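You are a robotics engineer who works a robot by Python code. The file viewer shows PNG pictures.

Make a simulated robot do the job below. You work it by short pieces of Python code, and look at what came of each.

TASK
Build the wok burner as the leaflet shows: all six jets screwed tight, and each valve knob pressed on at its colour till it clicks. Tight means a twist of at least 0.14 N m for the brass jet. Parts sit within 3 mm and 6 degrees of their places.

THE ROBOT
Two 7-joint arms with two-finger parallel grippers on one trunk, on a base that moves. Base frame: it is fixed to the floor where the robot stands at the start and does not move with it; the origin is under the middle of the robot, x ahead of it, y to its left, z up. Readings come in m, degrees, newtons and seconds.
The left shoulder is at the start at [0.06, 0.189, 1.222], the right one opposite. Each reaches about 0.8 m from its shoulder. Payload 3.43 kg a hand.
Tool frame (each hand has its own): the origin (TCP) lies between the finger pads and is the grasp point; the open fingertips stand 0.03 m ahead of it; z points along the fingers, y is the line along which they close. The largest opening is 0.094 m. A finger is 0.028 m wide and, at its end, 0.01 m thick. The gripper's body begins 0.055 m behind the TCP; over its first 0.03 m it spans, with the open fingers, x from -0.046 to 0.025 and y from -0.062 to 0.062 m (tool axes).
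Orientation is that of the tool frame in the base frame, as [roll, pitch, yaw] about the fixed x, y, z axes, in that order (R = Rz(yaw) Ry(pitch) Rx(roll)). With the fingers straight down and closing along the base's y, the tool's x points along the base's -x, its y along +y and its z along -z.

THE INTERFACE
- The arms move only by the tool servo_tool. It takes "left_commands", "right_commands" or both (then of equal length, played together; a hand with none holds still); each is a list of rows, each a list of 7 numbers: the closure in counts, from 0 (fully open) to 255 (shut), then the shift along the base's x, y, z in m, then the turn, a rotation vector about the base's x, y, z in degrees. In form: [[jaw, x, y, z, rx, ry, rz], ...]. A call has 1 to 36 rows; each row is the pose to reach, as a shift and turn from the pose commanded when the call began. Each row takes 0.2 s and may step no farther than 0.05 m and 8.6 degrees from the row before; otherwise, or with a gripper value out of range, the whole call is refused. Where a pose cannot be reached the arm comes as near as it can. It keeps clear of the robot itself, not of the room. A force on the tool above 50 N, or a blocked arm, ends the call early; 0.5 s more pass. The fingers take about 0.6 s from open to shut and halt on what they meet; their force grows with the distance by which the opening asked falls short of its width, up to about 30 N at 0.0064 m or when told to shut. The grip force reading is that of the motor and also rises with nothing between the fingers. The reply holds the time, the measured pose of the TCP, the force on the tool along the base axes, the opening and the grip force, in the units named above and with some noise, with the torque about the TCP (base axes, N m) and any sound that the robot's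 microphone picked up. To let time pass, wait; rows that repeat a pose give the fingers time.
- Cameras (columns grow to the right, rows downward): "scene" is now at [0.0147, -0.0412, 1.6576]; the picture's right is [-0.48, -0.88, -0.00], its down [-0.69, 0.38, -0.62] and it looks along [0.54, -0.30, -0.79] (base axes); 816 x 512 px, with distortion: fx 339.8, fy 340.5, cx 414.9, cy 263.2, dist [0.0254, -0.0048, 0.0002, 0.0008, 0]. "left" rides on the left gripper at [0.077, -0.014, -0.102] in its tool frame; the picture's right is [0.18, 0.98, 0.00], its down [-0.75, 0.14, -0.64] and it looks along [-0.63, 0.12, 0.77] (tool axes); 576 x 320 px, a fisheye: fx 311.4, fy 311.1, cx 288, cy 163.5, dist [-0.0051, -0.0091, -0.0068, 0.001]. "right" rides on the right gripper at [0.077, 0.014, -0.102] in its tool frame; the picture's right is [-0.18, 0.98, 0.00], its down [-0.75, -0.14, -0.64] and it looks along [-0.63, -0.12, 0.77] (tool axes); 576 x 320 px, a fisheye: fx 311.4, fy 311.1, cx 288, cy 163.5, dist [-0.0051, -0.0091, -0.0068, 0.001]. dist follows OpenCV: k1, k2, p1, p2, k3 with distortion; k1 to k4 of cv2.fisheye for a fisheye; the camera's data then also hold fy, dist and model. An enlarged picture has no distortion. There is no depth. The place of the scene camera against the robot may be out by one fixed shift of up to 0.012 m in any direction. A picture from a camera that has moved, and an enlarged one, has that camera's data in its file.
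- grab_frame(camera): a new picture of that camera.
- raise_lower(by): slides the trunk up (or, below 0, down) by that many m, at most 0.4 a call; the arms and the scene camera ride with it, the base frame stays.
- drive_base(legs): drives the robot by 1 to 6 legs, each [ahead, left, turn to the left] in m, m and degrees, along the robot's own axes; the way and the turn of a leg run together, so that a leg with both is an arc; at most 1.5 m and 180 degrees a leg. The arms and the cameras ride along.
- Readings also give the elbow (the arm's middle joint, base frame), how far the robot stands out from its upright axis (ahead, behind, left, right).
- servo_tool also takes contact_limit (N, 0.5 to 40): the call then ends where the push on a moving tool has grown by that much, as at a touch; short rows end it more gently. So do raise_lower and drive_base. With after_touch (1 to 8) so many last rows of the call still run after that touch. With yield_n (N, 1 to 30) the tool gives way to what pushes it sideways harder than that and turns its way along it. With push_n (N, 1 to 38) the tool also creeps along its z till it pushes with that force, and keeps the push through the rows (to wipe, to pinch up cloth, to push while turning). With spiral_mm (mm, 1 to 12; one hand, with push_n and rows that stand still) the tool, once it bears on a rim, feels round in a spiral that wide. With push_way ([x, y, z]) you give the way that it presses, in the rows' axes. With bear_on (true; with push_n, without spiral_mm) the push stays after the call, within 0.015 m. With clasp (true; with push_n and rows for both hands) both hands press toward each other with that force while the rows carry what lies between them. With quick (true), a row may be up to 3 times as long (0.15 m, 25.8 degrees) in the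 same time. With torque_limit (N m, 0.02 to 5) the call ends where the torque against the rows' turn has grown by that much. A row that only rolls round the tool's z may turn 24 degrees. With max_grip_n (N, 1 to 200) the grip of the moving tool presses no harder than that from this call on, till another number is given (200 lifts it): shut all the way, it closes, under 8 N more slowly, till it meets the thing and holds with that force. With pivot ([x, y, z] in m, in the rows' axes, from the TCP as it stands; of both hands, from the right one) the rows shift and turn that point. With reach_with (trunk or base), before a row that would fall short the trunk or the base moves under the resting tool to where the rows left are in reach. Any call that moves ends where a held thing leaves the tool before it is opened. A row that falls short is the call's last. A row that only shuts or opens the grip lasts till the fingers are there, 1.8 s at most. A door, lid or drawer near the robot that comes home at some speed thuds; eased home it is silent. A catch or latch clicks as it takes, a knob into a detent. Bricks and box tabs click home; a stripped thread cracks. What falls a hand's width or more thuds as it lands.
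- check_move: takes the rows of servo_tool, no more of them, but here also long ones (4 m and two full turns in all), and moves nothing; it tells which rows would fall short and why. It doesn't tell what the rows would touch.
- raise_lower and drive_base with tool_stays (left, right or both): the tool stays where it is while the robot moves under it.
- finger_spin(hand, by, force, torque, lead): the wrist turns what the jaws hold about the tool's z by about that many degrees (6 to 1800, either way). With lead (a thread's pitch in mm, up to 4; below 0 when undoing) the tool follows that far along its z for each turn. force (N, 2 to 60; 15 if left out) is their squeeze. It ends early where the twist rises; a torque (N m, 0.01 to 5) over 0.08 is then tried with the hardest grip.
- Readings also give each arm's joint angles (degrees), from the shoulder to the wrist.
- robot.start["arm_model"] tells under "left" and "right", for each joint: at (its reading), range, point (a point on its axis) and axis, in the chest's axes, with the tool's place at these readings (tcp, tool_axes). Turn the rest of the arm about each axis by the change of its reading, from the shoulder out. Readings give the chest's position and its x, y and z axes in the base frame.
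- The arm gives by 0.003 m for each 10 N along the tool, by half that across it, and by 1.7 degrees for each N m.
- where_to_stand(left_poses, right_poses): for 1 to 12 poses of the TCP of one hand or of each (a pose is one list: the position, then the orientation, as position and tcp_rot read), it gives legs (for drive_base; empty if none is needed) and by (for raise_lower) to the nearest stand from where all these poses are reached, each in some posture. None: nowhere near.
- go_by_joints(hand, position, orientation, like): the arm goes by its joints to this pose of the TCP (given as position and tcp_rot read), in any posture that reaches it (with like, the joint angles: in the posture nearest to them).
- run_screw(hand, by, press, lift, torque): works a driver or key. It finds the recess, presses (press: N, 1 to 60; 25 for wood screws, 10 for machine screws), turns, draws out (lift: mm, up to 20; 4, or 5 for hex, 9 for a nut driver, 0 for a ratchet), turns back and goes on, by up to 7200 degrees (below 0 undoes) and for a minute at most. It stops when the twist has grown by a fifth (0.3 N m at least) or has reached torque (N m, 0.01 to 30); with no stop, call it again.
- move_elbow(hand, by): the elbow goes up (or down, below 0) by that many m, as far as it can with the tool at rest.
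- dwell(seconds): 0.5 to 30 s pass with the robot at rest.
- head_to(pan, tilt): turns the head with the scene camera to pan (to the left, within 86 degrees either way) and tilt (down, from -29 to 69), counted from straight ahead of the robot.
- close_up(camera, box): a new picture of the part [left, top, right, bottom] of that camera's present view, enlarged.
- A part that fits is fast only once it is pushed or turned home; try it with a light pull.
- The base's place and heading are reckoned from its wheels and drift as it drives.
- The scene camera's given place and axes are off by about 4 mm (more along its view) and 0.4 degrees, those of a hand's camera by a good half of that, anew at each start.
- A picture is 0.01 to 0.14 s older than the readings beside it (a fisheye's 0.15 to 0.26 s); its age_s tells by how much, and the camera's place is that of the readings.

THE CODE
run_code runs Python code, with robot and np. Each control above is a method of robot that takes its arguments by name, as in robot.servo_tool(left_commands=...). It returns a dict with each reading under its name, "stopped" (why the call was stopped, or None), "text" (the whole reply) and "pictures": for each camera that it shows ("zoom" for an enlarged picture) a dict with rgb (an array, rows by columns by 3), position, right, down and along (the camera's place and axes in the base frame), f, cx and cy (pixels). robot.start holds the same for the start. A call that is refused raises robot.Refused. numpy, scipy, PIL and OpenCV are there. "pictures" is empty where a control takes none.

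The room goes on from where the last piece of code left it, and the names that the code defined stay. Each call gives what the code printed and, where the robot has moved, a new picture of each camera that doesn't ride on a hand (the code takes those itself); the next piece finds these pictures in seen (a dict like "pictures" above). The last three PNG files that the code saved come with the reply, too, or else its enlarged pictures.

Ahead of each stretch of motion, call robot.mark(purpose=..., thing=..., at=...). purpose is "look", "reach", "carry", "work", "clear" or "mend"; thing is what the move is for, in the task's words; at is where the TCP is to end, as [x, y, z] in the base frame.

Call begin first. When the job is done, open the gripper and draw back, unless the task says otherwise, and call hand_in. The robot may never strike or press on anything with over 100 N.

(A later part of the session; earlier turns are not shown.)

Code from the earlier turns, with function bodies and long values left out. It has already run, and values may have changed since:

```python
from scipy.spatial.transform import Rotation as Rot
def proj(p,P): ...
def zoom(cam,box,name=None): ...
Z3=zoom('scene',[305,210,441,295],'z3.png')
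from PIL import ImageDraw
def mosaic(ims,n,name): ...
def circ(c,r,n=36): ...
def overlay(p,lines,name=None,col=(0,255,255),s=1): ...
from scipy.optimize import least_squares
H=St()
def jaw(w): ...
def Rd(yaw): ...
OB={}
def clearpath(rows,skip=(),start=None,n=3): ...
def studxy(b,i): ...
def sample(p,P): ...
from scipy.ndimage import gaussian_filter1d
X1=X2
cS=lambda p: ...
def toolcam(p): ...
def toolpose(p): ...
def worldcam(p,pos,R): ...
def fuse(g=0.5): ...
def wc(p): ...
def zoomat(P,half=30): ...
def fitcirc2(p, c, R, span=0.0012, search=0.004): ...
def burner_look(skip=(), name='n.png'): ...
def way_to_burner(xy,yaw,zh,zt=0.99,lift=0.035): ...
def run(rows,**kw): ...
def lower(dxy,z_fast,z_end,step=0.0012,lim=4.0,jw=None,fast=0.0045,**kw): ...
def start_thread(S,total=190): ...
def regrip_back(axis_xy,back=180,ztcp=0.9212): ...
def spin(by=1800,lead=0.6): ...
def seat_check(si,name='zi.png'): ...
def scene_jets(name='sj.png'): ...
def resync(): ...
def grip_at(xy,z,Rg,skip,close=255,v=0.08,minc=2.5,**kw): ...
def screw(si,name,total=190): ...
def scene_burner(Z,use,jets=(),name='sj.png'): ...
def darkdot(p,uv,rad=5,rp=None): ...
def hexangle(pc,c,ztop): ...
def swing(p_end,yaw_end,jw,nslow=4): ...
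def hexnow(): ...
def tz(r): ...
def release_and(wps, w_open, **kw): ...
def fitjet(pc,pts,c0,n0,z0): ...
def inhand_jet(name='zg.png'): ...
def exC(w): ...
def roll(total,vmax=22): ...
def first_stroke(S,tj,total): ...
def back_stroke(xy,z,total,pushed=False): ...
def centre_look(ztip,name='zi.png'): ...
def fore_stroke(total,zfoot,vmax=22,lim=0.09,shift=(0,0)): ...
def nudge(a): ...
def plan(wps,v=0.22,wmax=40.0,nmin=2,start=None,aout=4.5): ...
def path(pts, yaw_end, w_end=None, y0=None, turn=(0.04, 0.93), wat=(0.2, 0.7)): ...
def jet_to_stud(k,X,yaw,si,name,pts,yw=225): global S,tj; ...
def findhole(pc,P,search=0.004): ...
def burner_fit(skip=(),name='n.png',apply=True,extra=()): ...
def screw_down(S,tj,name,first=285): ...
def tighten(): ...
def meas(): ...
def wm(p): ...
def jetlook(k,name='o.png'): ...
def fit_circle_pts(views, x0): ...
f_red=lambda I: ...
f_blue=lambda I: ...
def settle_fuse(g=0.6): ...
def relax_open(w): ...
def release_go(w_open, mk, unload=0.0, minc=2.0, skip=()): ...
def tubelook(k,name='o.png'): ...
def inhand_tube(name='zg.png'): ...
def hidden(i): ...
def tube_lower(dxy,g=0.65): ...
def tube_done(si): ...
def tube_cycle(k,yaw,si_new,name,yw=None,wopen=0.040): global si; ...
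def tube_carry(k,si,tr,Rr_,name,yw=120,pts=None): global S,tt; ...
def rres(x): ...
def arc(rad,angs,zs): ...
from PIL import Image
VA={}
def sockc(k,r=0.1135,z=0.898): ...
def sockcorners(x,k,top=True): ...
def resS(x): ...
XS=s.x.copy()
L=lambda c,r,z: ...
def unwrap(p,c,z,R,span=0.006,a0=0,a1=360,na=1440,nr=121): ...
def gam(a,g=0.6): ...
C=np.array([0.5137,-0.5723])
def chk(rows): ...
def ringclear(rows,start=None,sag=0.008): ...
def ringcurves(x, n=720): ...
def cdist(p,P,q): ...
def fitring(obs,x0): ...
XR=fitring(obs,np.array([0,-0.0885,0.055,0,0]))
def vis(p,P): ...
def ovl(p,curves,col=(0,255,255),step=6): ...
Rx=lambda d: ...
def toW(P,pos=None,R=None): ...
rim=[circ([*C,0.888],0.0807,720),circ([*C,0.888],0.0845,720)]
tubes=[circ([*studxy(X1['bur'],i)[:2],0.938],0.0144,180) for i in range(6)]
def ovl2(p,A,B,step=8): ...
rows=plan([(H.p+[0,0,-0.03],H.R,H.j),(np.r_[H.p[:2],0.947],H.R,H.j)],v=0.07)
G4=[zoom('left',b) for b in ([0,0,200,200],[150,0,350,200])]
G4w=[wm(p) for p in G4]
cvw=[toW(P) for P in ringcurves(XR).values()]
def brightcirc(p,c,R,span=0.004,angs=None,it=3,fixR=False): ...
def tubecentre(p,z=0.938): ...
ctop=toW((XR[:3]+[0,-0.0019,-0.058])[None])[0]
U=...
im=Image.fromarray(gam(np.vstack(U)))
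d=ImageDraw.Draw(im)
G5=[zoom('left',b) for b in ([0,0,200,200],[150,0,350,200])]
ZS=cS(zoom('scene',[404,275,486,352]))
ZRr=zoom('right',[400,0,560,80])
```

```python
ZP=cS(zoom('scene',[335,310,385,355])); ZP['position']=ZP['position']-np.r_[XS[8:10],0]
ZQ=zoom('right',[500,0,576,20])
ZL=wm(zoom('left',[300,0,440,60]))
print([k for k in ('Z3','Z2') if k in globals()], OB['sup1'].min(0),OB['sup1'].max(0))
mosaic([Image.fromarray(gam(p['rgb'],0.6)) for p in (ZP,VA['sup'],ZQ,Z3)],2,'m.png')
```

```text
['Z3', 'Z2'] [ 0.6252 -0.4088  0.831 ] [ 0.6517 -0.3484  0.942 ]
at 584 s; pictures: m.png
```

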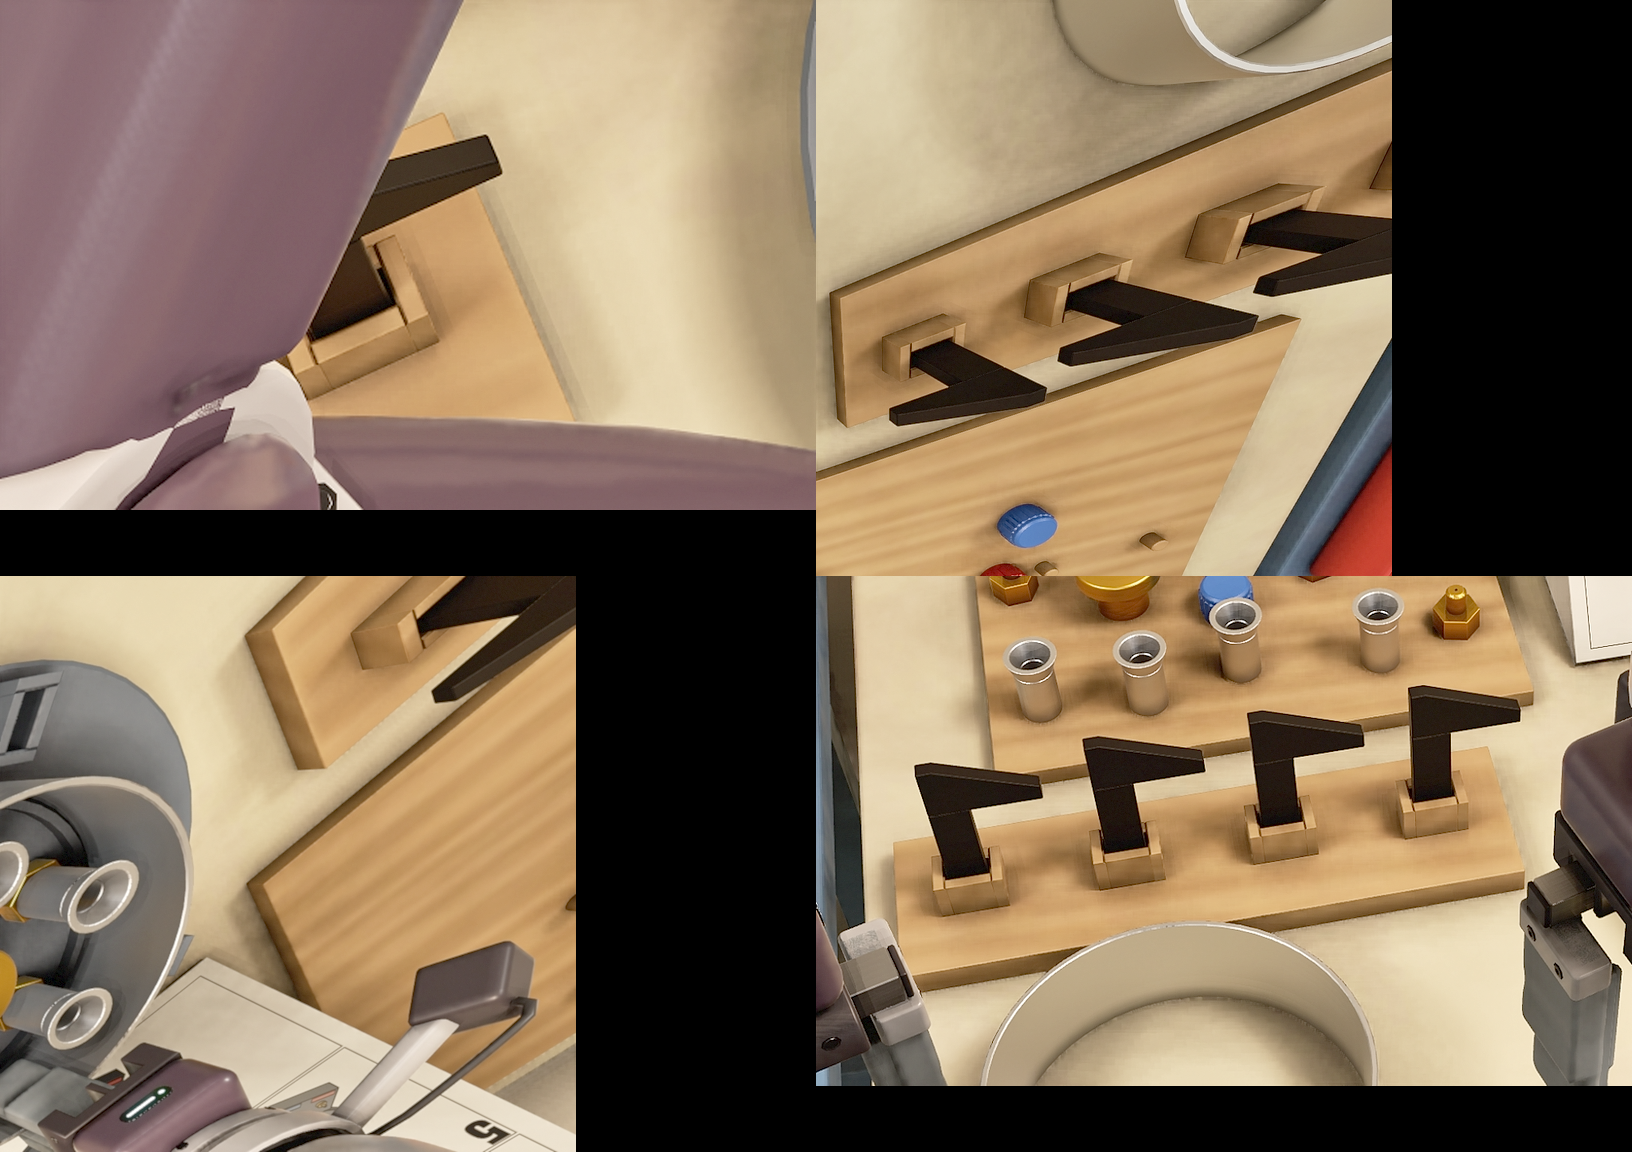

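```python
def cropg(p,box,s,g=0.45,grid=10):
    im=Image.fromarray(gam(p['rgb'],g)).crop(box).resize(((box[2]-box[0])*s,(box[3]-box[1])*s),Image.BICUBIC); d=ImageDraw.Draw(im)
    for x in range((box[0]//grid+1)*grid,box[2],grid):
        X=(x-box[0]+0.5)*s; d.line([(X,0),(X,6)],fill=(255,0,0)); 
        if x%(2*grid)==0: d.text((X-8,6),str(x),fill=(255,0,0))
    for y in range((box[1]//grid+1)*grid,box[3],grid):
        Y=(y-box[1]+0.5)*s; d.line([(0,Y),(6,Y)],fill=(255,0,0)); 
        if y%(2*grid)==0: d.text((8,Y-5),str(y),fill=(255,0,0))
    return im
mosaic([cropg(VA['sup'],(50,300,250,440),4),cropg(VA['sup'],(200,240,460,380),3),cropg(Z3,(540,95,740,275),4),cropg(Z3,(80,170,280,350),4)],2,'m.png'); robot.grab_frame(camera='left');
```

```text
at 584 s; pictures: m.png
```

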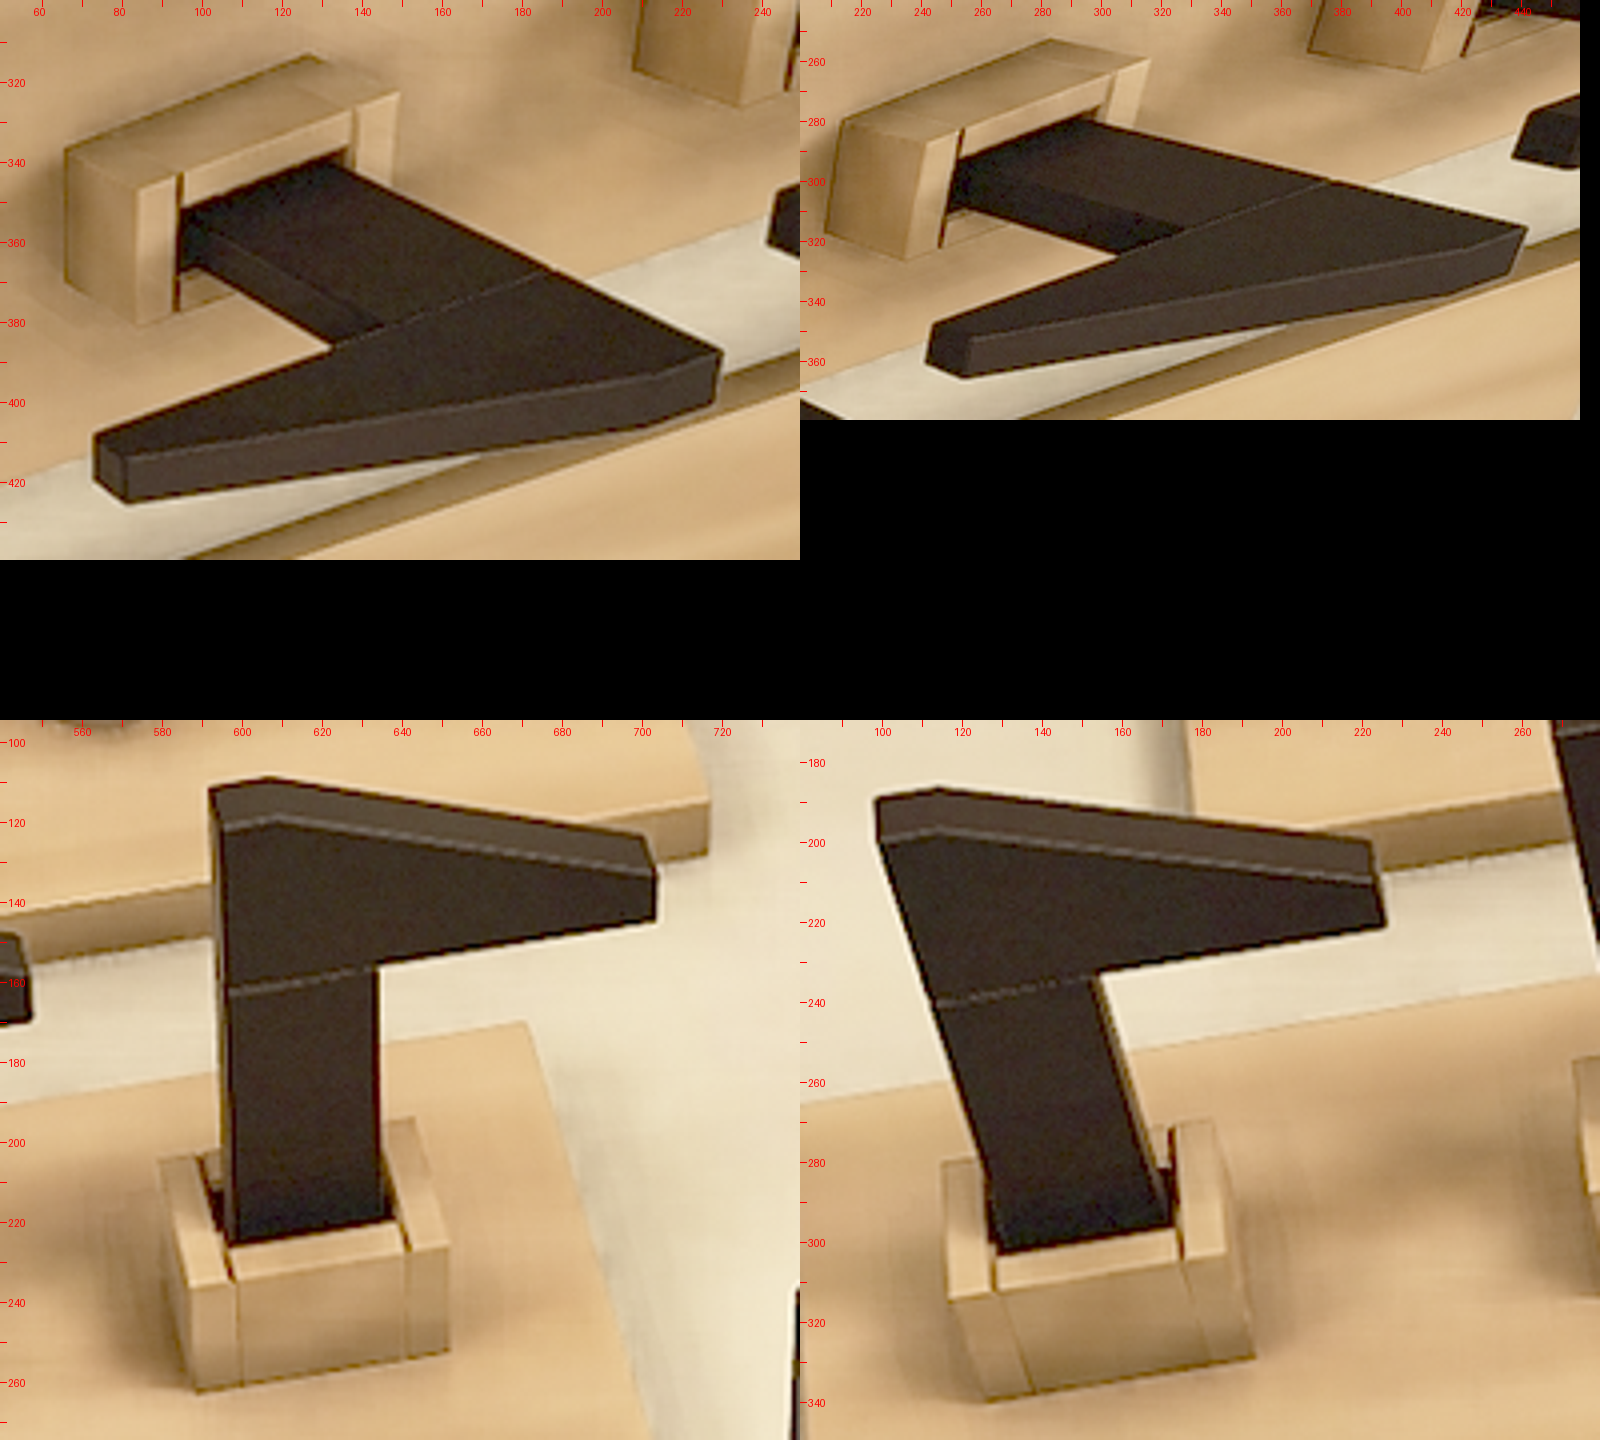

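```python
def suppts(sh):
    w,t,Ht,fl,L,h2,h3,ww,wt,wh=sh  # heights over the foot
    d={}
    for nm,sg in(('n',-1),('f',1)):
        n=sg*t/2
        d['hb'+nm]=(w/2,n,Ht); d['hf'+nm]=(w/2-fl,n,Ht); d['tt'+nm]=(-L,n,h2); d['tb'+nm]=(-L,n,h3); d['ub'+nm]=(w/2,n,h3); d['ur'+nm]=(-w/2,n,h3)
        d['fb'+nm]=(w/2,n,0); d['fr'+nm]=(-w/2,n,0)
        for s_,sn in((1,'+'),(-1,'-')):
            d['w0'+nm+sn]=(s_*ww/2,sg*wt/2,0); d['w1'+nm+sn]=(s_*ww/2,sg*wt/2,wh)
    return {k:np.array(v) for k,v in d.items()}
def supW(P,pose,z0=0.8312):
    x,y,ang=pose; e=np.array([np.cos(ang),np.sin(ang),0]); n=np.array([e[1],-e[0],0]); P=np.atleast_2d(P)
    return np.array([x,y,z0])+P[:,:1]*e+P[:,1:2]*n+P[:,2:]*np.array([0,0,1.])
Z3c=cS(Z3)
obsP=[(VA['sup'],0,dict(hbn=(230,387.5),hbf=(228,400.3),hfn=(213.3,392.3),ttn=(81.5,414),ttf=(81.3,425.5),tbn=(73.3,408),ubn=(186.8,367),urn=(145.5,381.3),**{'w0n-':(65.5,337),'w0n+':(127,313.5),'w1n-':(84,347),'w1n+':(149.5,322.5),'w1f-':(83.3,380.5)})),
(ZP,0,dict(ttf=(486,135),ttn=(497,161),tbn=(502,174),**{'w0n-':(439,341),'w1n-':(428,311),'w1f-':(395,234)})),
(VA['sup'],1,dict(hbn=(442.2,316.2),hbf=(435.5,330.8),ttn=(256.2,353.2),ttf=(254.5,365.8),tbn=(243.8,347.5),ubn=(377.8,299.8),urn=(328.2,316.8))),
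(Z3c,2,dict(hbn=(594.8,121.8),hbf=(591.8,111.5),hfn=(609,119.5),ttn=(703.8,133.8),ttf=(700.5,123),tbn=(703.5,144.5),ubn=(596.5,162.8),urn=(634.3,155.8),**{'w0n+':(588.8,262.5),'w0n-':(652.3,252.3),'w1n+':(587,237),'w1n-':(651.8,225.5),'w1f-':(643.3,193.8),'w1f+':(579.3,204.5)}))]
def resP(x):
    d=suppts(x[:10]); out=[]
    for p,k,o in obsP:
        for nm,uv in o.items(): out+=list(proj(p,supW(d[nm],x[10+3*k:13+3*k],x[19]))[0]-np.array(uv))
    return np.array(out)
x0=[0.021,0.008,0.105,0.008,0.05,0.085,0.077,0.034,0.021,0.018, 0.64,-0.36,1.286, 0.662,-0.283,1.286, 0.64,-0.36,1.286,0.8312]
s=least_squares(resP,x0,x_scale=[.001]*10+[.001,.001,.02]*3+[.001]); print(np.round(s.x[:10],4),np.round(s.x[10:],4),np.std(s.fun)); print(np.round(s.fun,1))
SHP=s.x[:10].copy(); SP=[s.x[10:13].copy(),s.x[13:16].copy()]
```

```text
[0.0195 0.0071 0.0973 0.007  0.0455 0.0764 0.0677 0.0344 0.022  0.0218] [ 0.6442 -0.3595  1.2901  0.6669 -0.2825  1.2902  0.6439 -0.3562  1.2953  0.8337] 0.4663942256690867
[ 0.1 -0.1 -0.4  0.3  0.1  0.8 -0.4  0.3 -0.3  0.2 -0.6 -0.   0.9 -0.2  0.2  0.5 -0.   0.2 -0.3 -0.2  0.2  0.9 -0.2  0.4  0.5  1.3 -0.1  0.2  0.1
  0.1 -0.5 -0.3  0.7 -0.8 -0.3  2.   0.1  0.6 -0.1 -0.7  0.1  0.3  0.8 -0.4 -0.4  0.3 -0.1  0.1 -0.4 -0.1  0.3  0.4  0.1 -0.   0.2  0.1 -0.3  0.
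 -0.1 -0.5 -0.   0.3 -0.   0.5 -0.2 -0.1  0.1  0.6 -0.3  0.5  0.1 -0.3  0.3 -1.1  0.5 -0.6 -0.1  0.2 -0.3  0.3]
at 584 s; pictures: none, as the robot has not moved
```

```python
SP+= [SP[1]+np.r_[(SP[1]-SP[0])[:2]*0.997,0]*k for k in (1,2)]
print(SP)
def supcloud(pose,z0=0.8325):
    P=[]
    for n in(-0.0035,0.0035):
        for s_ in np.arange(-0.0455,0.0101,0.003):
            top=0.098 if s_>0.003 else 0.098-(0.003-s_)*0.021/0.0485
            lo=0 if s_>-0.0101 else 0.068
            for z in np.r_[np.arange(lo,top,0.006),top]: P.append((s_,n,z))
    return supW(np.array(P),pose,z0)
for k in range(4): OB['sup%d'%(k+1)]=supcloud(SP[k])
OB['ring']=np.vstack([circ([*C,z],r_,180) for z in (0.939,0.925,0.91,0.895) for r_ in (0.087,0.090)])
ax=H.R[:,0]
rows=[[255,0,0,-0.0002*(i+1),*(ax*-2.5*(i+1)/3)] for i in range(3)]
r=run(rows,pivot=[0,0,-0.053]); meas()
ZS=cS(zoom('scene',[404,275,486,352])); ZS['position']=ZS['position']-np.r_[XS[8:10],0]
print(tubecentre(ZS))
for z in (0.936,0.938,0.94): print(brightcirc(ZS,[*C,z],0.0885))
```

```text
[array([ 0.6442, -0.3595,  1.2901]), array([ 0.6669, -0.2825,  1.2902]), array([ 0.6895, -0.2057,  1.2902]), array([ 0.7121, -0.1289,  1.2902])]
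t 584.6 stopped: None | pos [0.5946, -0.5983, 0.9335] rot [-179.1, 0.1, 73.2] F [3.9, -3.8, -0.5] T [0.13, -0.18, 0.13] w 0.0065 gf 29.6
   > left joints allow a turn about the tool's z of: [130.0, -210.0]
commanded [ 0.5939 -0.5977  0.9321] measured [ 0.5948 -0.5981  0.9335]
(array([ 0.5136, -0.5718,  0.938 ]), array([0.0577, 0.0579, 0.058 , 0.0579, 0.0576, 0.0578]))
(array([ 0.5135, -0.5723,  0.936 ]), np.float64(0.08897715519308332), 0.00010237064674660512, 81)
(array([ 0.513 , -0.5716,  0.938 ]), np.float64(0.0887628024196433), 0.00010206795708029431, 81)
(array([ 0.5126, -0.571 ,  0.94  ]), np.float64(0.08855490430050808), 9.775699186237441e-05, 81)
at 585 s; pictures: scene, 675_zoom.png
```

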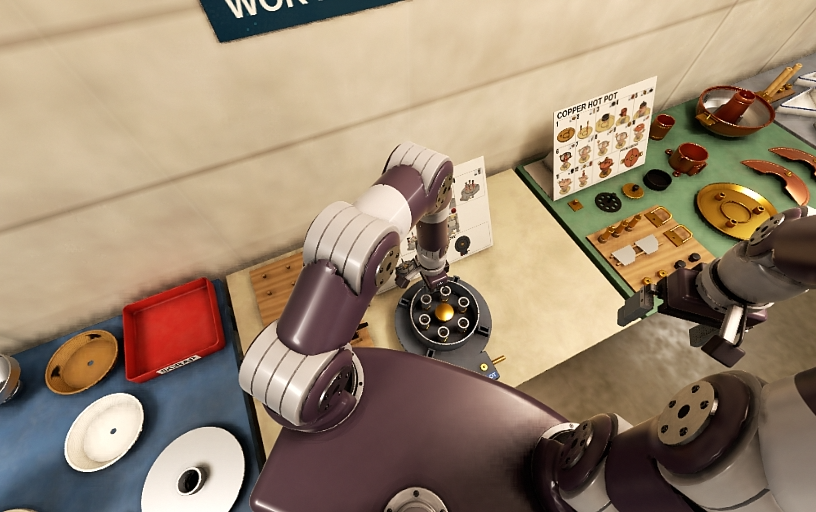

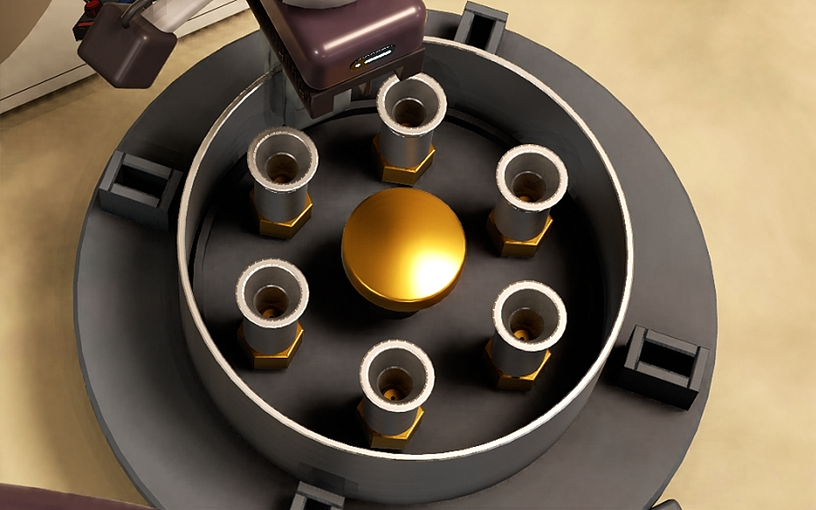

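```python
def chkwps(wps,v=0.22):
    rows=plan(wps,v); return chk(rows)
yS=float(np.degrees(SP[0][2]))
pA=H.p.copy()+[0.0013,-0.0009,0.0003]
p0,R0k,j0=H.p.copy(),H.R.copy(),H.j
H.p=pA; H.j=jaw(0.015)
wps=path([[*pA[:2],0.965],[pA[0]+0.003,pA[1]+0.015,0.995],[0.62,-0.48,1.01],[0.641,-0.375,1.0],[*SP[0][:2],0.975]],yS,0.024,wat=(0.3,0.7))
rows=plan(wps); cp=clearpath(rows,n=4,skip=('ring',)); print(len(rows),cp)
H.p=p0; H.j=j0; dd=pA-p0; rows[:,1:4]+=dd
rows=np.vstack([[255,*dd,0,0,0],[jaw(0.015),*dd,0,0,0],rows]); t=chk(rows); print(t)
if cp[0][0]>5 and t.startswith('every'):
    robot.mark(purpose='clear',thing='ring',at=[float(pA[0]),float(pA[1]),0.99])
    r=run(rows[:2])
    robot.mark(purpose='reach',thing='first support',at=[float(SP[0][0]),float(SP[0][1]),0.934])
    r=run(plan(wps)); meas()
    ZS=cS(zoom('scene',[404,275,486,352])); ZS['position']=ZS['position']-np.r_[XS[8:10],0]
    ZRr=zoom('right',[400,0,560,80])
    print(tubecentre(ZS))
    for z in (0.936,0.938,0.94): print(brightcirc(ZS,[*C,z],0.0885))
    S1=wm(zoom('left',[220,20,360,160]))
    mosaic([Image.fromarray(gam(p['rgb'],0.6)) for p in (ZS,S1,ZRr,H.pic)],2,'m.png')
```

```text
10 [(4.0, 's3', 'F-', 0), (5.5, 's4', 'F-', 0), (16.8, 'sup1', 'f-', 9), (21.2, 'rim', 'f-', 0)]
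every row is in reach
at 585 s; pictures: scene
```

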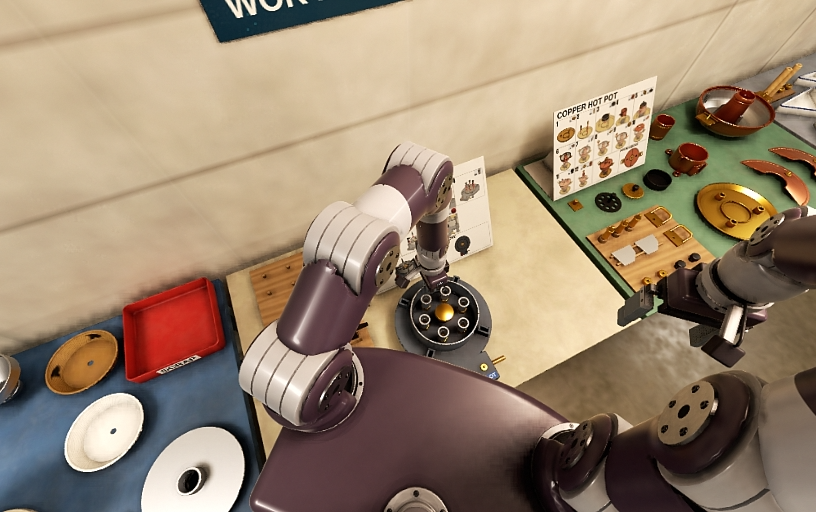

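```python
H.p=pA; H.j=jaw(0.0125)
wps=path([[*pA[:2],0.965],[pA[0]+0.003,pA[1]+0.015,0.995],[0.62,-0.48,1.01],[0.641,-0.375,1.0],[*SP[0][:2],0.975]],yS,0.024,wat=(0.3,0.7))
rows=plan(wps); cp=clearpath(rows,n=4,skip=('ring',)); print(len(rows),cp, clearpath(rows[2:],n=2))
H.p=p0; H.j=j0; dd=pA-p0; rows[:,1:4]+=dd
rows=np.vstack([[255,*dd,0,0,0],[jaw(0.0125),*dd,0,0,0],rows]); t=chk(rows); print(t); print(np.round(rows[:7],4))
if cp[0][0]>4.5 and t.startswith('every'):
    robot.mark(purpose='clear',thing='ring',at=[float(pA[0]),float(pA[1]),0.99])
    r=run(rows[:2])
    robot.mark(purpose='reach',thing='first support',at=[float(SP[0][0]),float(SP[0][1]),0.934])
    r=run(plan(wps)); meas()
    ZS=cS(zoom('scene',[404,275,486,352])); ZS['position']=ZS['position']-np.r_[XS[8:10],0]
    ZRr=zoom('right',[400,0,560,80])
    print(tubecentre(ZS))
    for z in (0.936,0.938,0.94): print(brightcirc(ZS,[*C,z],0.0885))
    S1=wm(zoom('left',[220,20,360,160]))
    mosaic([Image.fromarray(gam(p['rgb'],0.6)) for p in (ZS,S1,ZRr,H.pic)],2,'m.png')
```

```text
10 [(5.0, 's3', 'F-', 0), (6.5, 's4', 'F-', 0), (16.8, 'sup1', 'f-', 9), (21.2, 'rim', 'f-', 0)] [(1.0, 'ring', 'f+', 0), (4.7, 's4', 'f-', 0)]
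every row is in reach
[[255.       0.0013  -0.0009   0.0003   0.       0.       0.    ]
 [221.0904   0.0013  -0.0009   0.0003   0.       0.       0.    ]
 [221.0904   0.0013  -0.0009   0.0131  -0.0158  -0.0519   0.0211]
 [221.0904   0.0017   0.0011   0.0432  -0.0292  -0.0957   0.096 ]
 [219.5733   0.0073   0.0287   0.068   -0.029   -0.0957   0.2469]
 [209.9372   0.0167   0.0729   0.0755  -0.0289  -0.0957   0.394 ]
 [200.6799   0.0265   0.1198   0.0778  -0.0288  -0.0958   0.5411]]
t 586.3 stopped: None | pos [0.5947, -0.5986, 0.9331] rot [-179.9, -0.1, 72.9] F [0.8, 0.1, 0.0] T [0.01, -0.01, -0.03] w 0.0126 gf 0.0
   > left joints allow a turn about the tool's z of: [130.0, -210.0]
t 588.7 stopped: None | pos [0.6431, -0.3595, 0.9764] rot [180.0, -0.1, 73.6] F [-0.1, 0.0, -0.3] T [-0.01, 0.01, 0.01] w 0.0236 gf 0.1
   > left joints allow a turn about the tool's z of: [100.0, -240.0]
commanded [ 0.6442 -0.3595  0.975 ] measured [ 0.6433 -0.3587  0.9767]
(array([ 0.5137, -0.5718,  0.938 ]), array([0.0578, 0.058 , 0.0579, 0.0579, 0.0578, 0.0579]))
(array([ 0.5134, -0.5723,  0.936 ]), np.float64(0.08892771261758207), 0.00010035581110375003, 90)
(array([ 0.513 , -0.5716,  0.938 ]), np.float64(0.08871628923166441), 9.76642517264148e-05, 90)
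(array([ 0.5125, -0.571 ,  0.94  ]), np.float64(0.08851160337637191), 9.139038405524269e-05, 90)
at 589 s; pictures: scene, m.png
```

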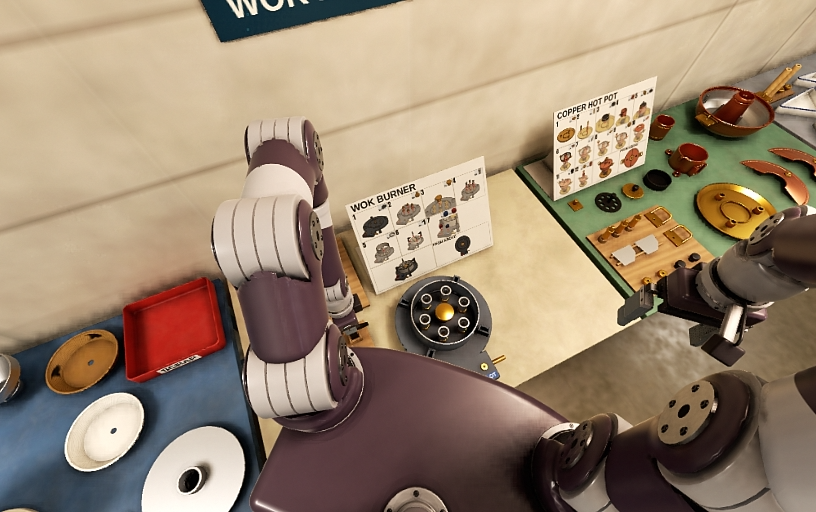

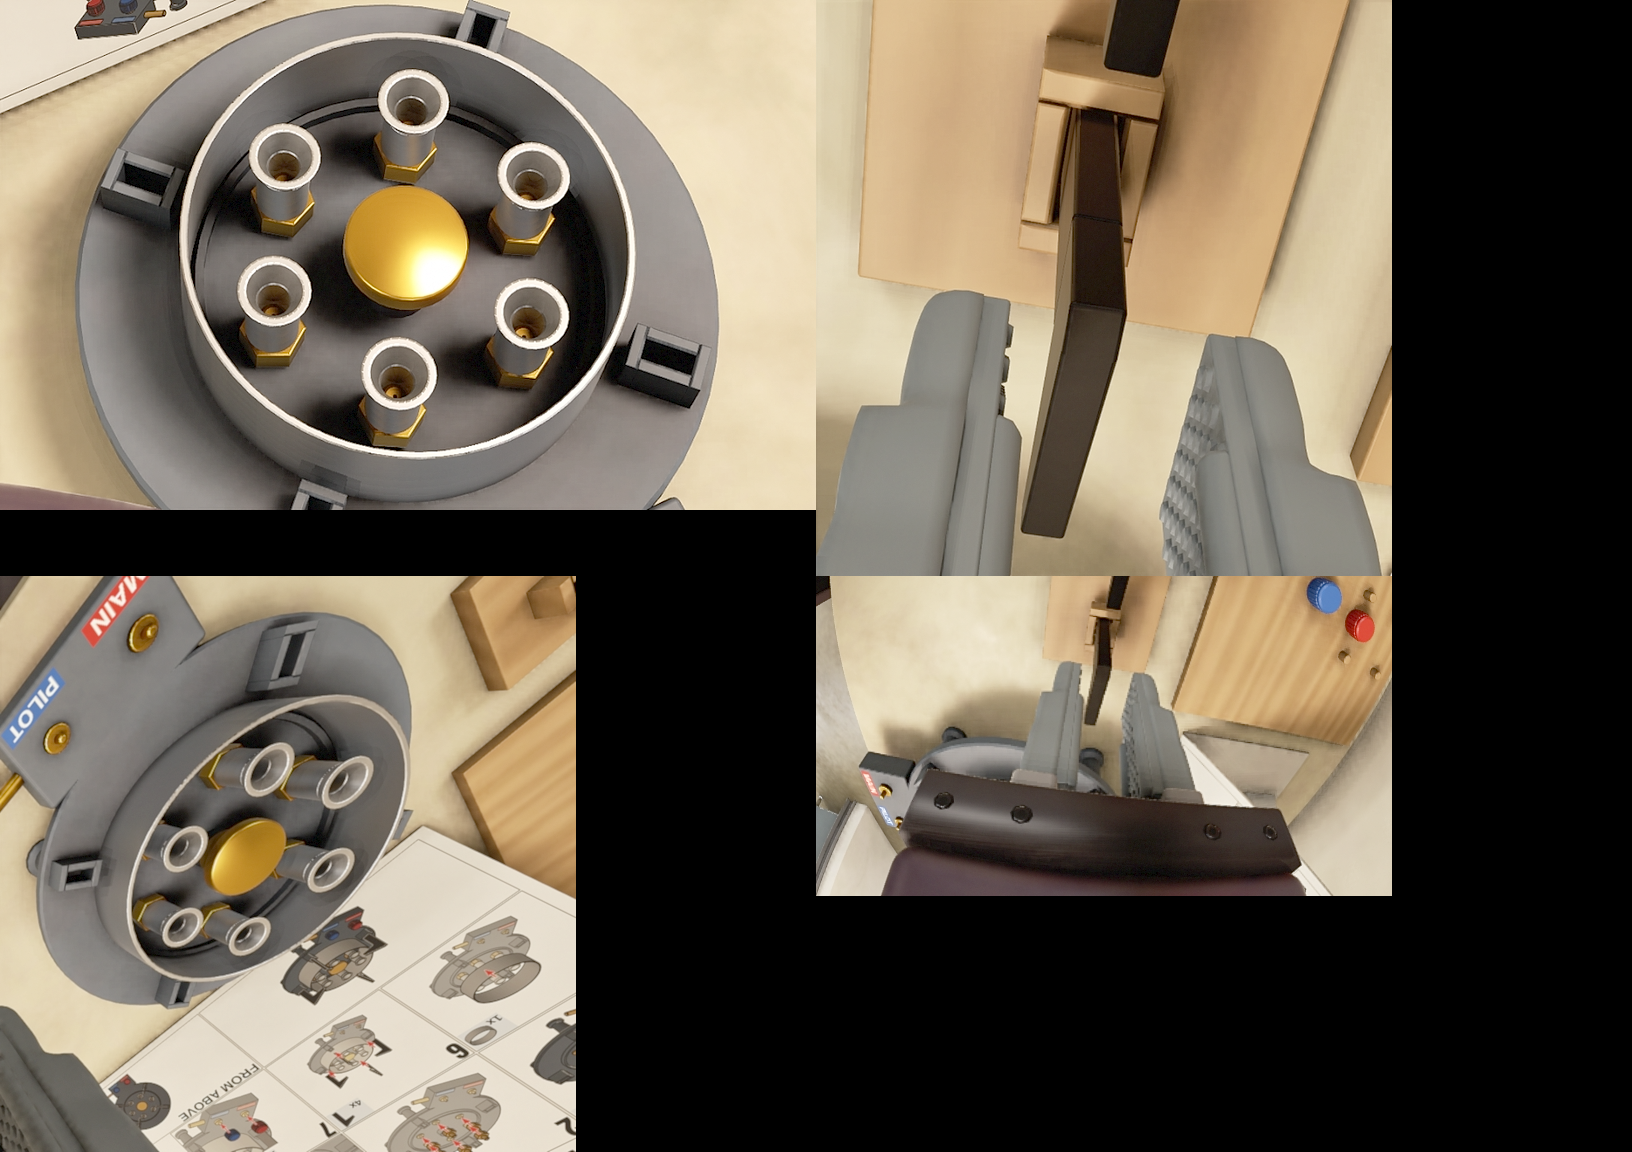

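```python
print('right cam tubes',tubecentre(ZRr))
for z in (0.938,0.94,0.942): print(brightcirc(ZRr,[*C,z],0.0885))
def supedges(sh):
    d=suppts(sh); E=[]
    for s_ in 'nf':
        E.append(np.array([d[k+s_] for k in ('fb','hb','hf','tt','tb','ur','fr','fb')]))
    for k in ('fb','hb','hf','tt','tb','ub','fr'): E.append(np.array([d[k+'n'],d[k+'f']]))
    return E
q=dict(S1); q['rgb']=gam(S1['rgb'],0.5)
im=overlay(q,[supW(e,SP[0],0.8337) for e in supedges(SHP)]+[supW(e,SP[1],0.8337) for e in supedges(SHP)],s=2); im.save('m.png'); robot.grab_frame(camera='left');
```

```text
right cam tubes (array([ 0.5143, -0.5736,  0.938 ]), array([0.0578, 0.058 , 0.0578, 0.0579, 0.0579, 0.0578]))
(array([ 0.5141, -0.5732,  0.938 ]), np.float64(0.08863998729459344), 0.00011357182449945463, 71)
(array([ 0.5126, -0.5734,  0.94  ]), np.float64(0.08824586744037183), 0.00010912109799495612, 71)
(array([ 0.5111, -0.5736,  0.942 ]), np.float64(0.08784866460969074), 0.00011659913619656292, 70)
at 589 s; pictures: m.png
```

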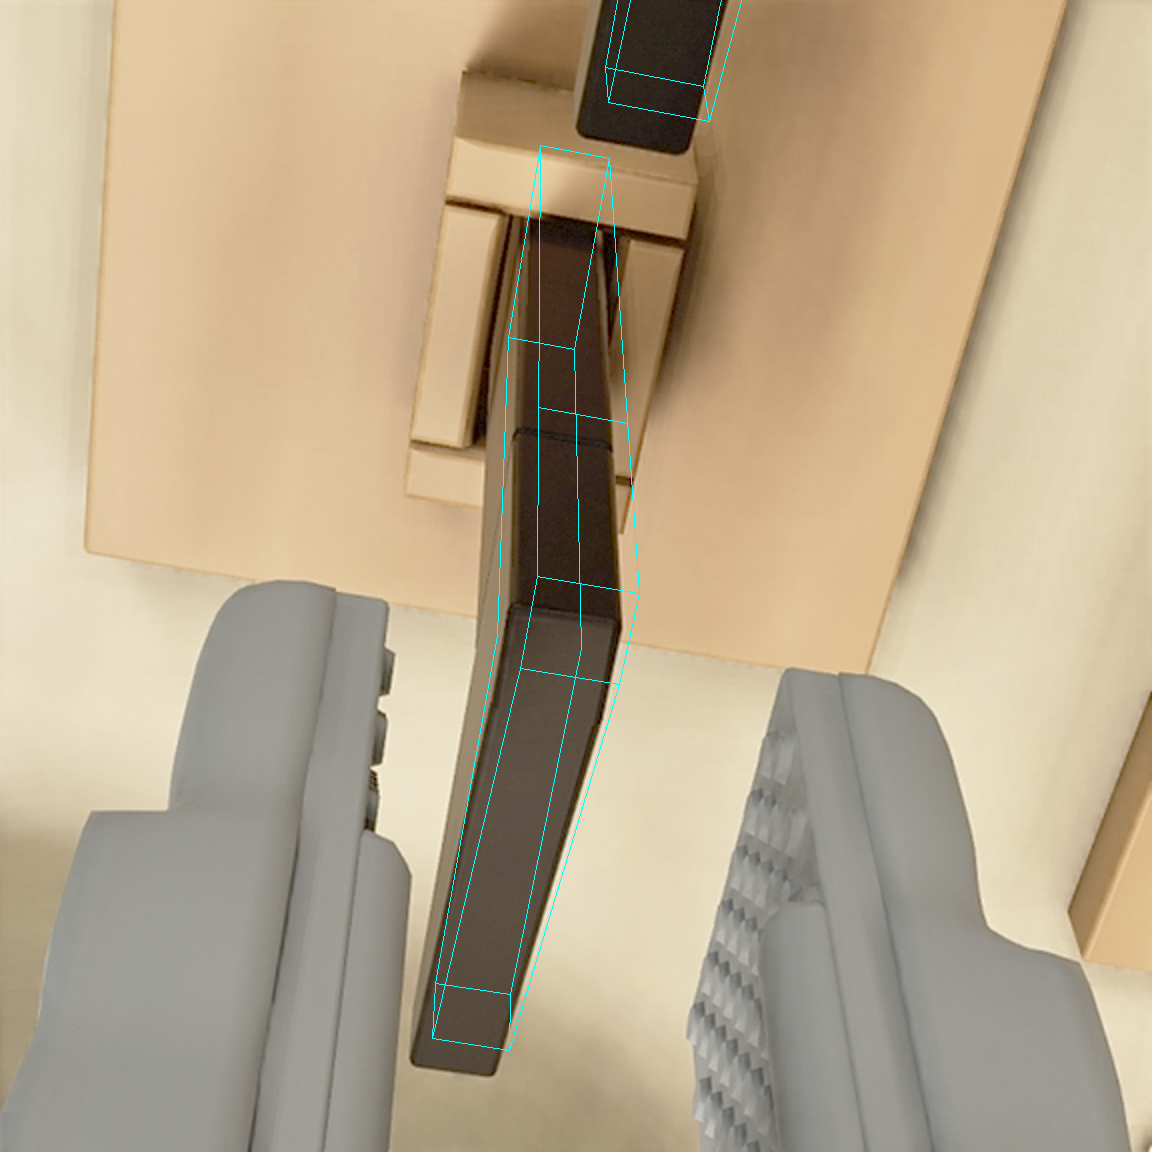

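```python
h2=lambda d:{k:(v[0]/2-0.25,v[1]/2-0.25) for k,v in d.items()}
obsP2=obsP+[(S1,0,h2(dict(hbn=(509,604),hbf=(622,619),hfn=(493,706),hff=(600,722),ttn=(411,1064),ttf=(497,1078),ubn=(514,430),ubf=(613,446),**{'w1n+':(453,136),'w1f+':(698,178),'w1n-':(405,494),'w1f-':(622,535),'w0n+':(463,70)}))),(S1,1,h2(dict(ttn=(575,136),ttf=(691,157))))]
def resP2(x):
    d=suppts(x[:10]); out=[]
    for p,k,o in obsP2:
        sh=x[20:23] if p is VA['sup'] else x[23:26] if p is ZP else np.zeros(3)
        for nm,uv in o.items(): out+=list(proj(p,supW(d[nm],x[10+3*k:13+3*k],x[19])+sh)[0]-np.array(uv))
    return np.r_[out,x[20:26]/0.001]
s=least_squares(resP2,np.r_[SHP,SP[0],SP[1],0.6439,-0.3562,1.2953,0.8337,np.zeros(6)],x_scale=[.001]*10+[.001,.001,.02]*3+[.001]*7); print(np.round(s.x[:10],4),np.round(s.x[10:],4),np.std(s.fun)); print(np.round(s.fun[-36:],1))
```

```text
[0.0196 0.0076 0.0967 0.0077 0.0453 0.0761 0.0674 0.0342 0.022  0.0215] [ 0.6427 -0.3598  1.2911  0.665  -0.2837  1.2862  0.6411 -0.3547  1.293   0.8376 -0.0004 -0.0006 -0.001   0.0003  0.0005 -0.0001] 0.6603843785064546
[ 0.9 -0.5  0.1  1.2 -0.2 -0.7  0.3 -0.1  0.3  0.4 -0.4 -0.7  0.7  0.2 -0.2  0.6  0.8 -0.5 -1.4  1.1 -1.   0.8 -0.1 -1.2 -0.8 -0.6  1.5 -0.3 -1.3
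 -0.  -0.4 -0.6 -1.   0.3  0.5 -0.1]
at 589 s; pictures: none, as the robot has not moved
```

```python
SHP=s.x[:10].copy(); Z0S=0.8365
SP=[s.x[10:13].copy(),s.x[13:16].copy()]; SP[1][2]=SP[0][2]=1.289
dv=0.08*np.array([np.cos(1.289),np.sin(1.289),0]); SP+=[SP[1]+dv,SP[1]+2*dv]
for k in range(4): OB['sup%d'%(k+1)]=supcloud(SP[k],0.836)
yS=73.9
r=grip_at(SP[0][:2],0.936,Rd(yS),skip=('sup1',))
meas()
S2=zoom('left',[230,20,350,140]); S2w=wm(S2)
q=dict(S2w); q['rgb']=gam(S2['rgb'],0.5)
overlay(q,[supW(e,SP[0],Z0S) for e in supedges(SHP)]+[supW(e,SP[1],Z0S) for e in supedges(SHP)],s=2).save('m.png')
```

```text
[(21.4, 'sup2', 'f+', 2), (100.1, 'sup3', 'f+', 2), (119.1, 'ring', 'motor', 3)]
t 590.2 stopped: None | pos [0.6438, -0.3612, 0.9364] rot [-179.9, -0.2, 73.7] F [-0.4, -0.1, -0.6] T [-0.02, 0.03, -0.02] w 0.0112 gf 30.6
   > left joints allow a turn about the tool's z of: [100.0, -240.0]
commanded [ 0.6427 -0.3598  0.936 ] measured [ 0.6435 -0.361   0.9363]
at 590 s; pictures: scene, m.png
```

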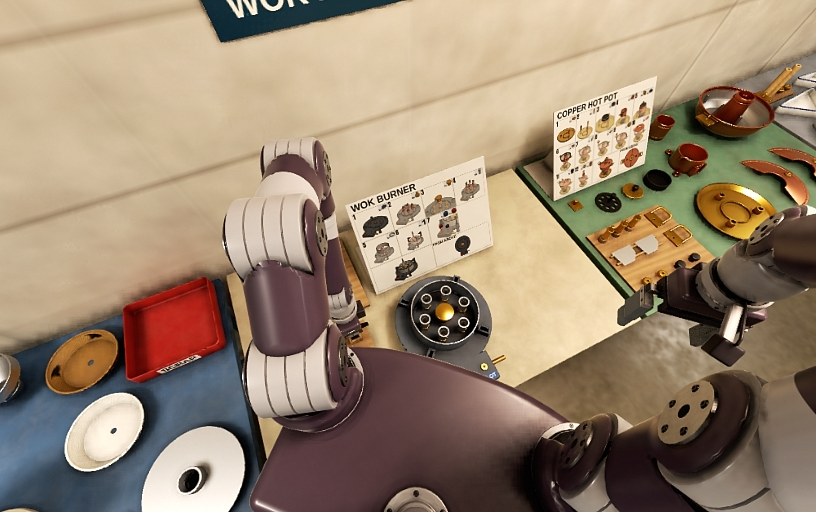

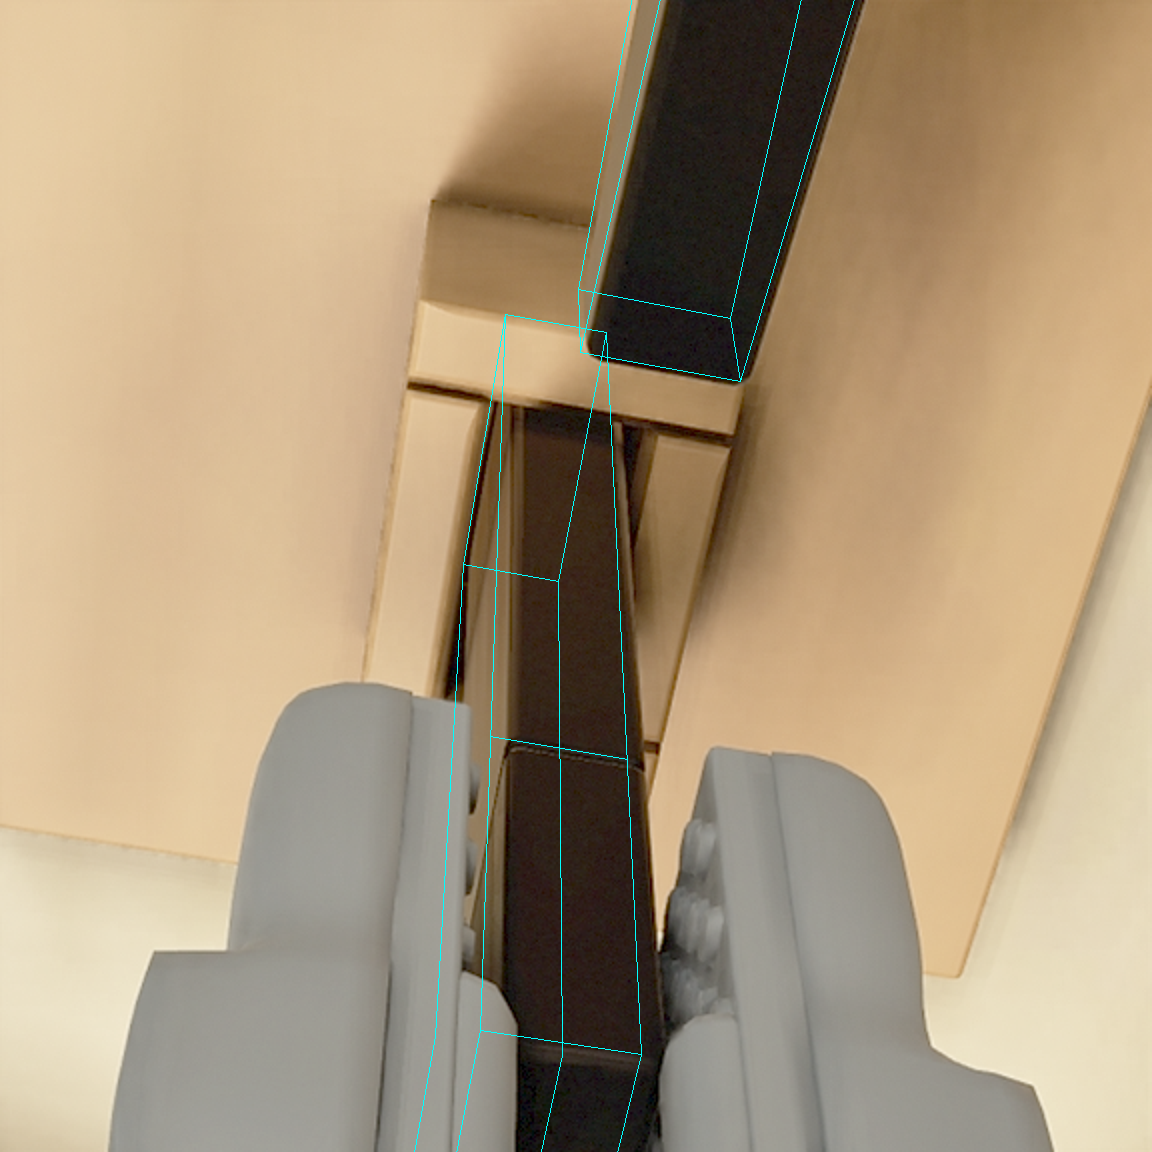

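```python
if 'sup1' in OB: del OB['sup1']
for k in range(4):
    T=sockcorners(XS,k,True); OB['sock%d'%k]=np.vstack([np.linspace(T[i],T[(i+1)%4],8)-[0,0,dz] for i in range(4) for dz in (0,0.01,0.02)])
RS=0.113
def sockxy(k): a_=XS[2]+k*np.pi/2; return C+RS*np.array([np.cos(a_),np.sin(a_)])
SY=[28.0,118.0,208.0,-62.0]
HELD=supcloud([0,0,0],0)[::2]; HELD=np.c_[HELD[:,0],HELD[:,1],0.0995-HELD[:,2]]
from scipy.spatial import cKDTree
def heldclear(rows,P0,skip=(),start=None):
    p0,R0=(H.p,H.R) if start is None else start
    out={}; allr=np.vstack([np.zeros(7),rows]); trees={k:cKDTree(O_) for k,O_ in OB.items() if k not in skip}
    for i in range(len(rows)):
      for f in (0.33,0.66,1):
        Ra=Rot.from_rotvec(allr[i][4:],degrees=True);Rb=Rot.from_rotvec(allr[i+1][4:],degrees=True)
        R=(Rot.from_rotvec((Rb*Ra.inv()).as_rotvec()*f)*Ra).as_matrix()@R0; P=p0+allr[i][1:4]*(1-f)+allr[i+1][1:4]*f+P0@R.T
        for k,t_ in trees.items():
            d=t_.query(P)[0].min()
            if d<out.get(k,(9,))[0]: out[k]=(d,i)
    return sorted([(round(float(v[0])*1000,1),k,v[1]) for k,v in out.items()])[:4]
p=H.p
cand={2:[[p[0],p[1],0.975],[p[0]-0.005,p[1]-0.015,1.02],[0.60,-0.47,1.065],[0.50,-0.58,1.07],[*sockxy(2)+[0.004,0.002],1.062],[*sockxy(2),1.012]],
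3:[[p[0],p[1],0.975],[p[0]-0.005,p[1]-0.015,1.02],[0.615,-0.47,1.06],[0.59,-0.58,1.065],[*sockxy(3)+[0.001,0.004],1.058],[*sockxy(3),1.012]],
1:[[p[0],p[1],0.975],[p[0]-0.005,p[1]-0.015,1.015],[0.58,-0.43,1.045],[*sockxy(1)+[0.004,0.002],1.045],[*sockxy(1),1.012]],
0:[[p[0],p[1],0.975],[p[0]-0.005,p[1]-0.015,1.015],[*sockxy(0)+[0.001,0.004],1.04],[*sockxy(0),1.012]]}
for k,pts in cand.items():
    rows=plan(path(pts,SY[k],turn=(0.12,0.85))); print(k,sockxy(k),len(rows),chk(rows),clearpath(rows),heldclear(rows,HELD))
```

```text
2 [ 0.4139 -0.6254] 26 every row is in reach [(19.8, 'sup2', 'f+', 0), (43.9, 'ring', 'f+', 25), (52.3, 's1', 'f+', 25)] [(12.0, 'sock2', 25), (12.3, 'ring', 23), (25.3, 'sup2', 0), (30.3, 's1', 20)]
3 [ 0.5668 -0.6721] 27 every row is in reach [(19.8, 'sup2', 'f+', 0), (43.9, 'ring', 'f+', 26), (52.5, 's3', 'f-', 26)] [(12.0, 'sock3', 26), (12.5, 'ring', 24), (25.3, 'sup2', 1), (26.3, 's3', 21)]
1 [ 0.4606 -0.4725] 12 left hand would fall short: row 8, 9 (row 8: the arm would meet the robot's body; short by 0.018 m and 3.0 degrees; another posture of the arm reaches the last pose; with reach_with the robot looks for a place from which the rows are in reach) [(19.8, 'sup2', 'f+', 0), (43.9, 'ring', 'f+', 11), (52.6, 's0', 'f-', 11)] [(12.0, 'sock1', 11), (13.6, 'ring', 10), (25.3, 'sup2', 0), (32.1, 'rim', 11)]
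0 [ 0.6135 -0.5192] 12 every row is in reach [(19.8, 'sup2', 'f-', 0), (43.9, 'ring', 'f+', 11), (52.7, 's4', 'f+', 11)] [(12.0, 'sock0', 11), (13.6, 'ring', 11), (25.2, 'sup2', 1), (32.9, 'rim', 11)]
at 590 s; pictures: scene
```

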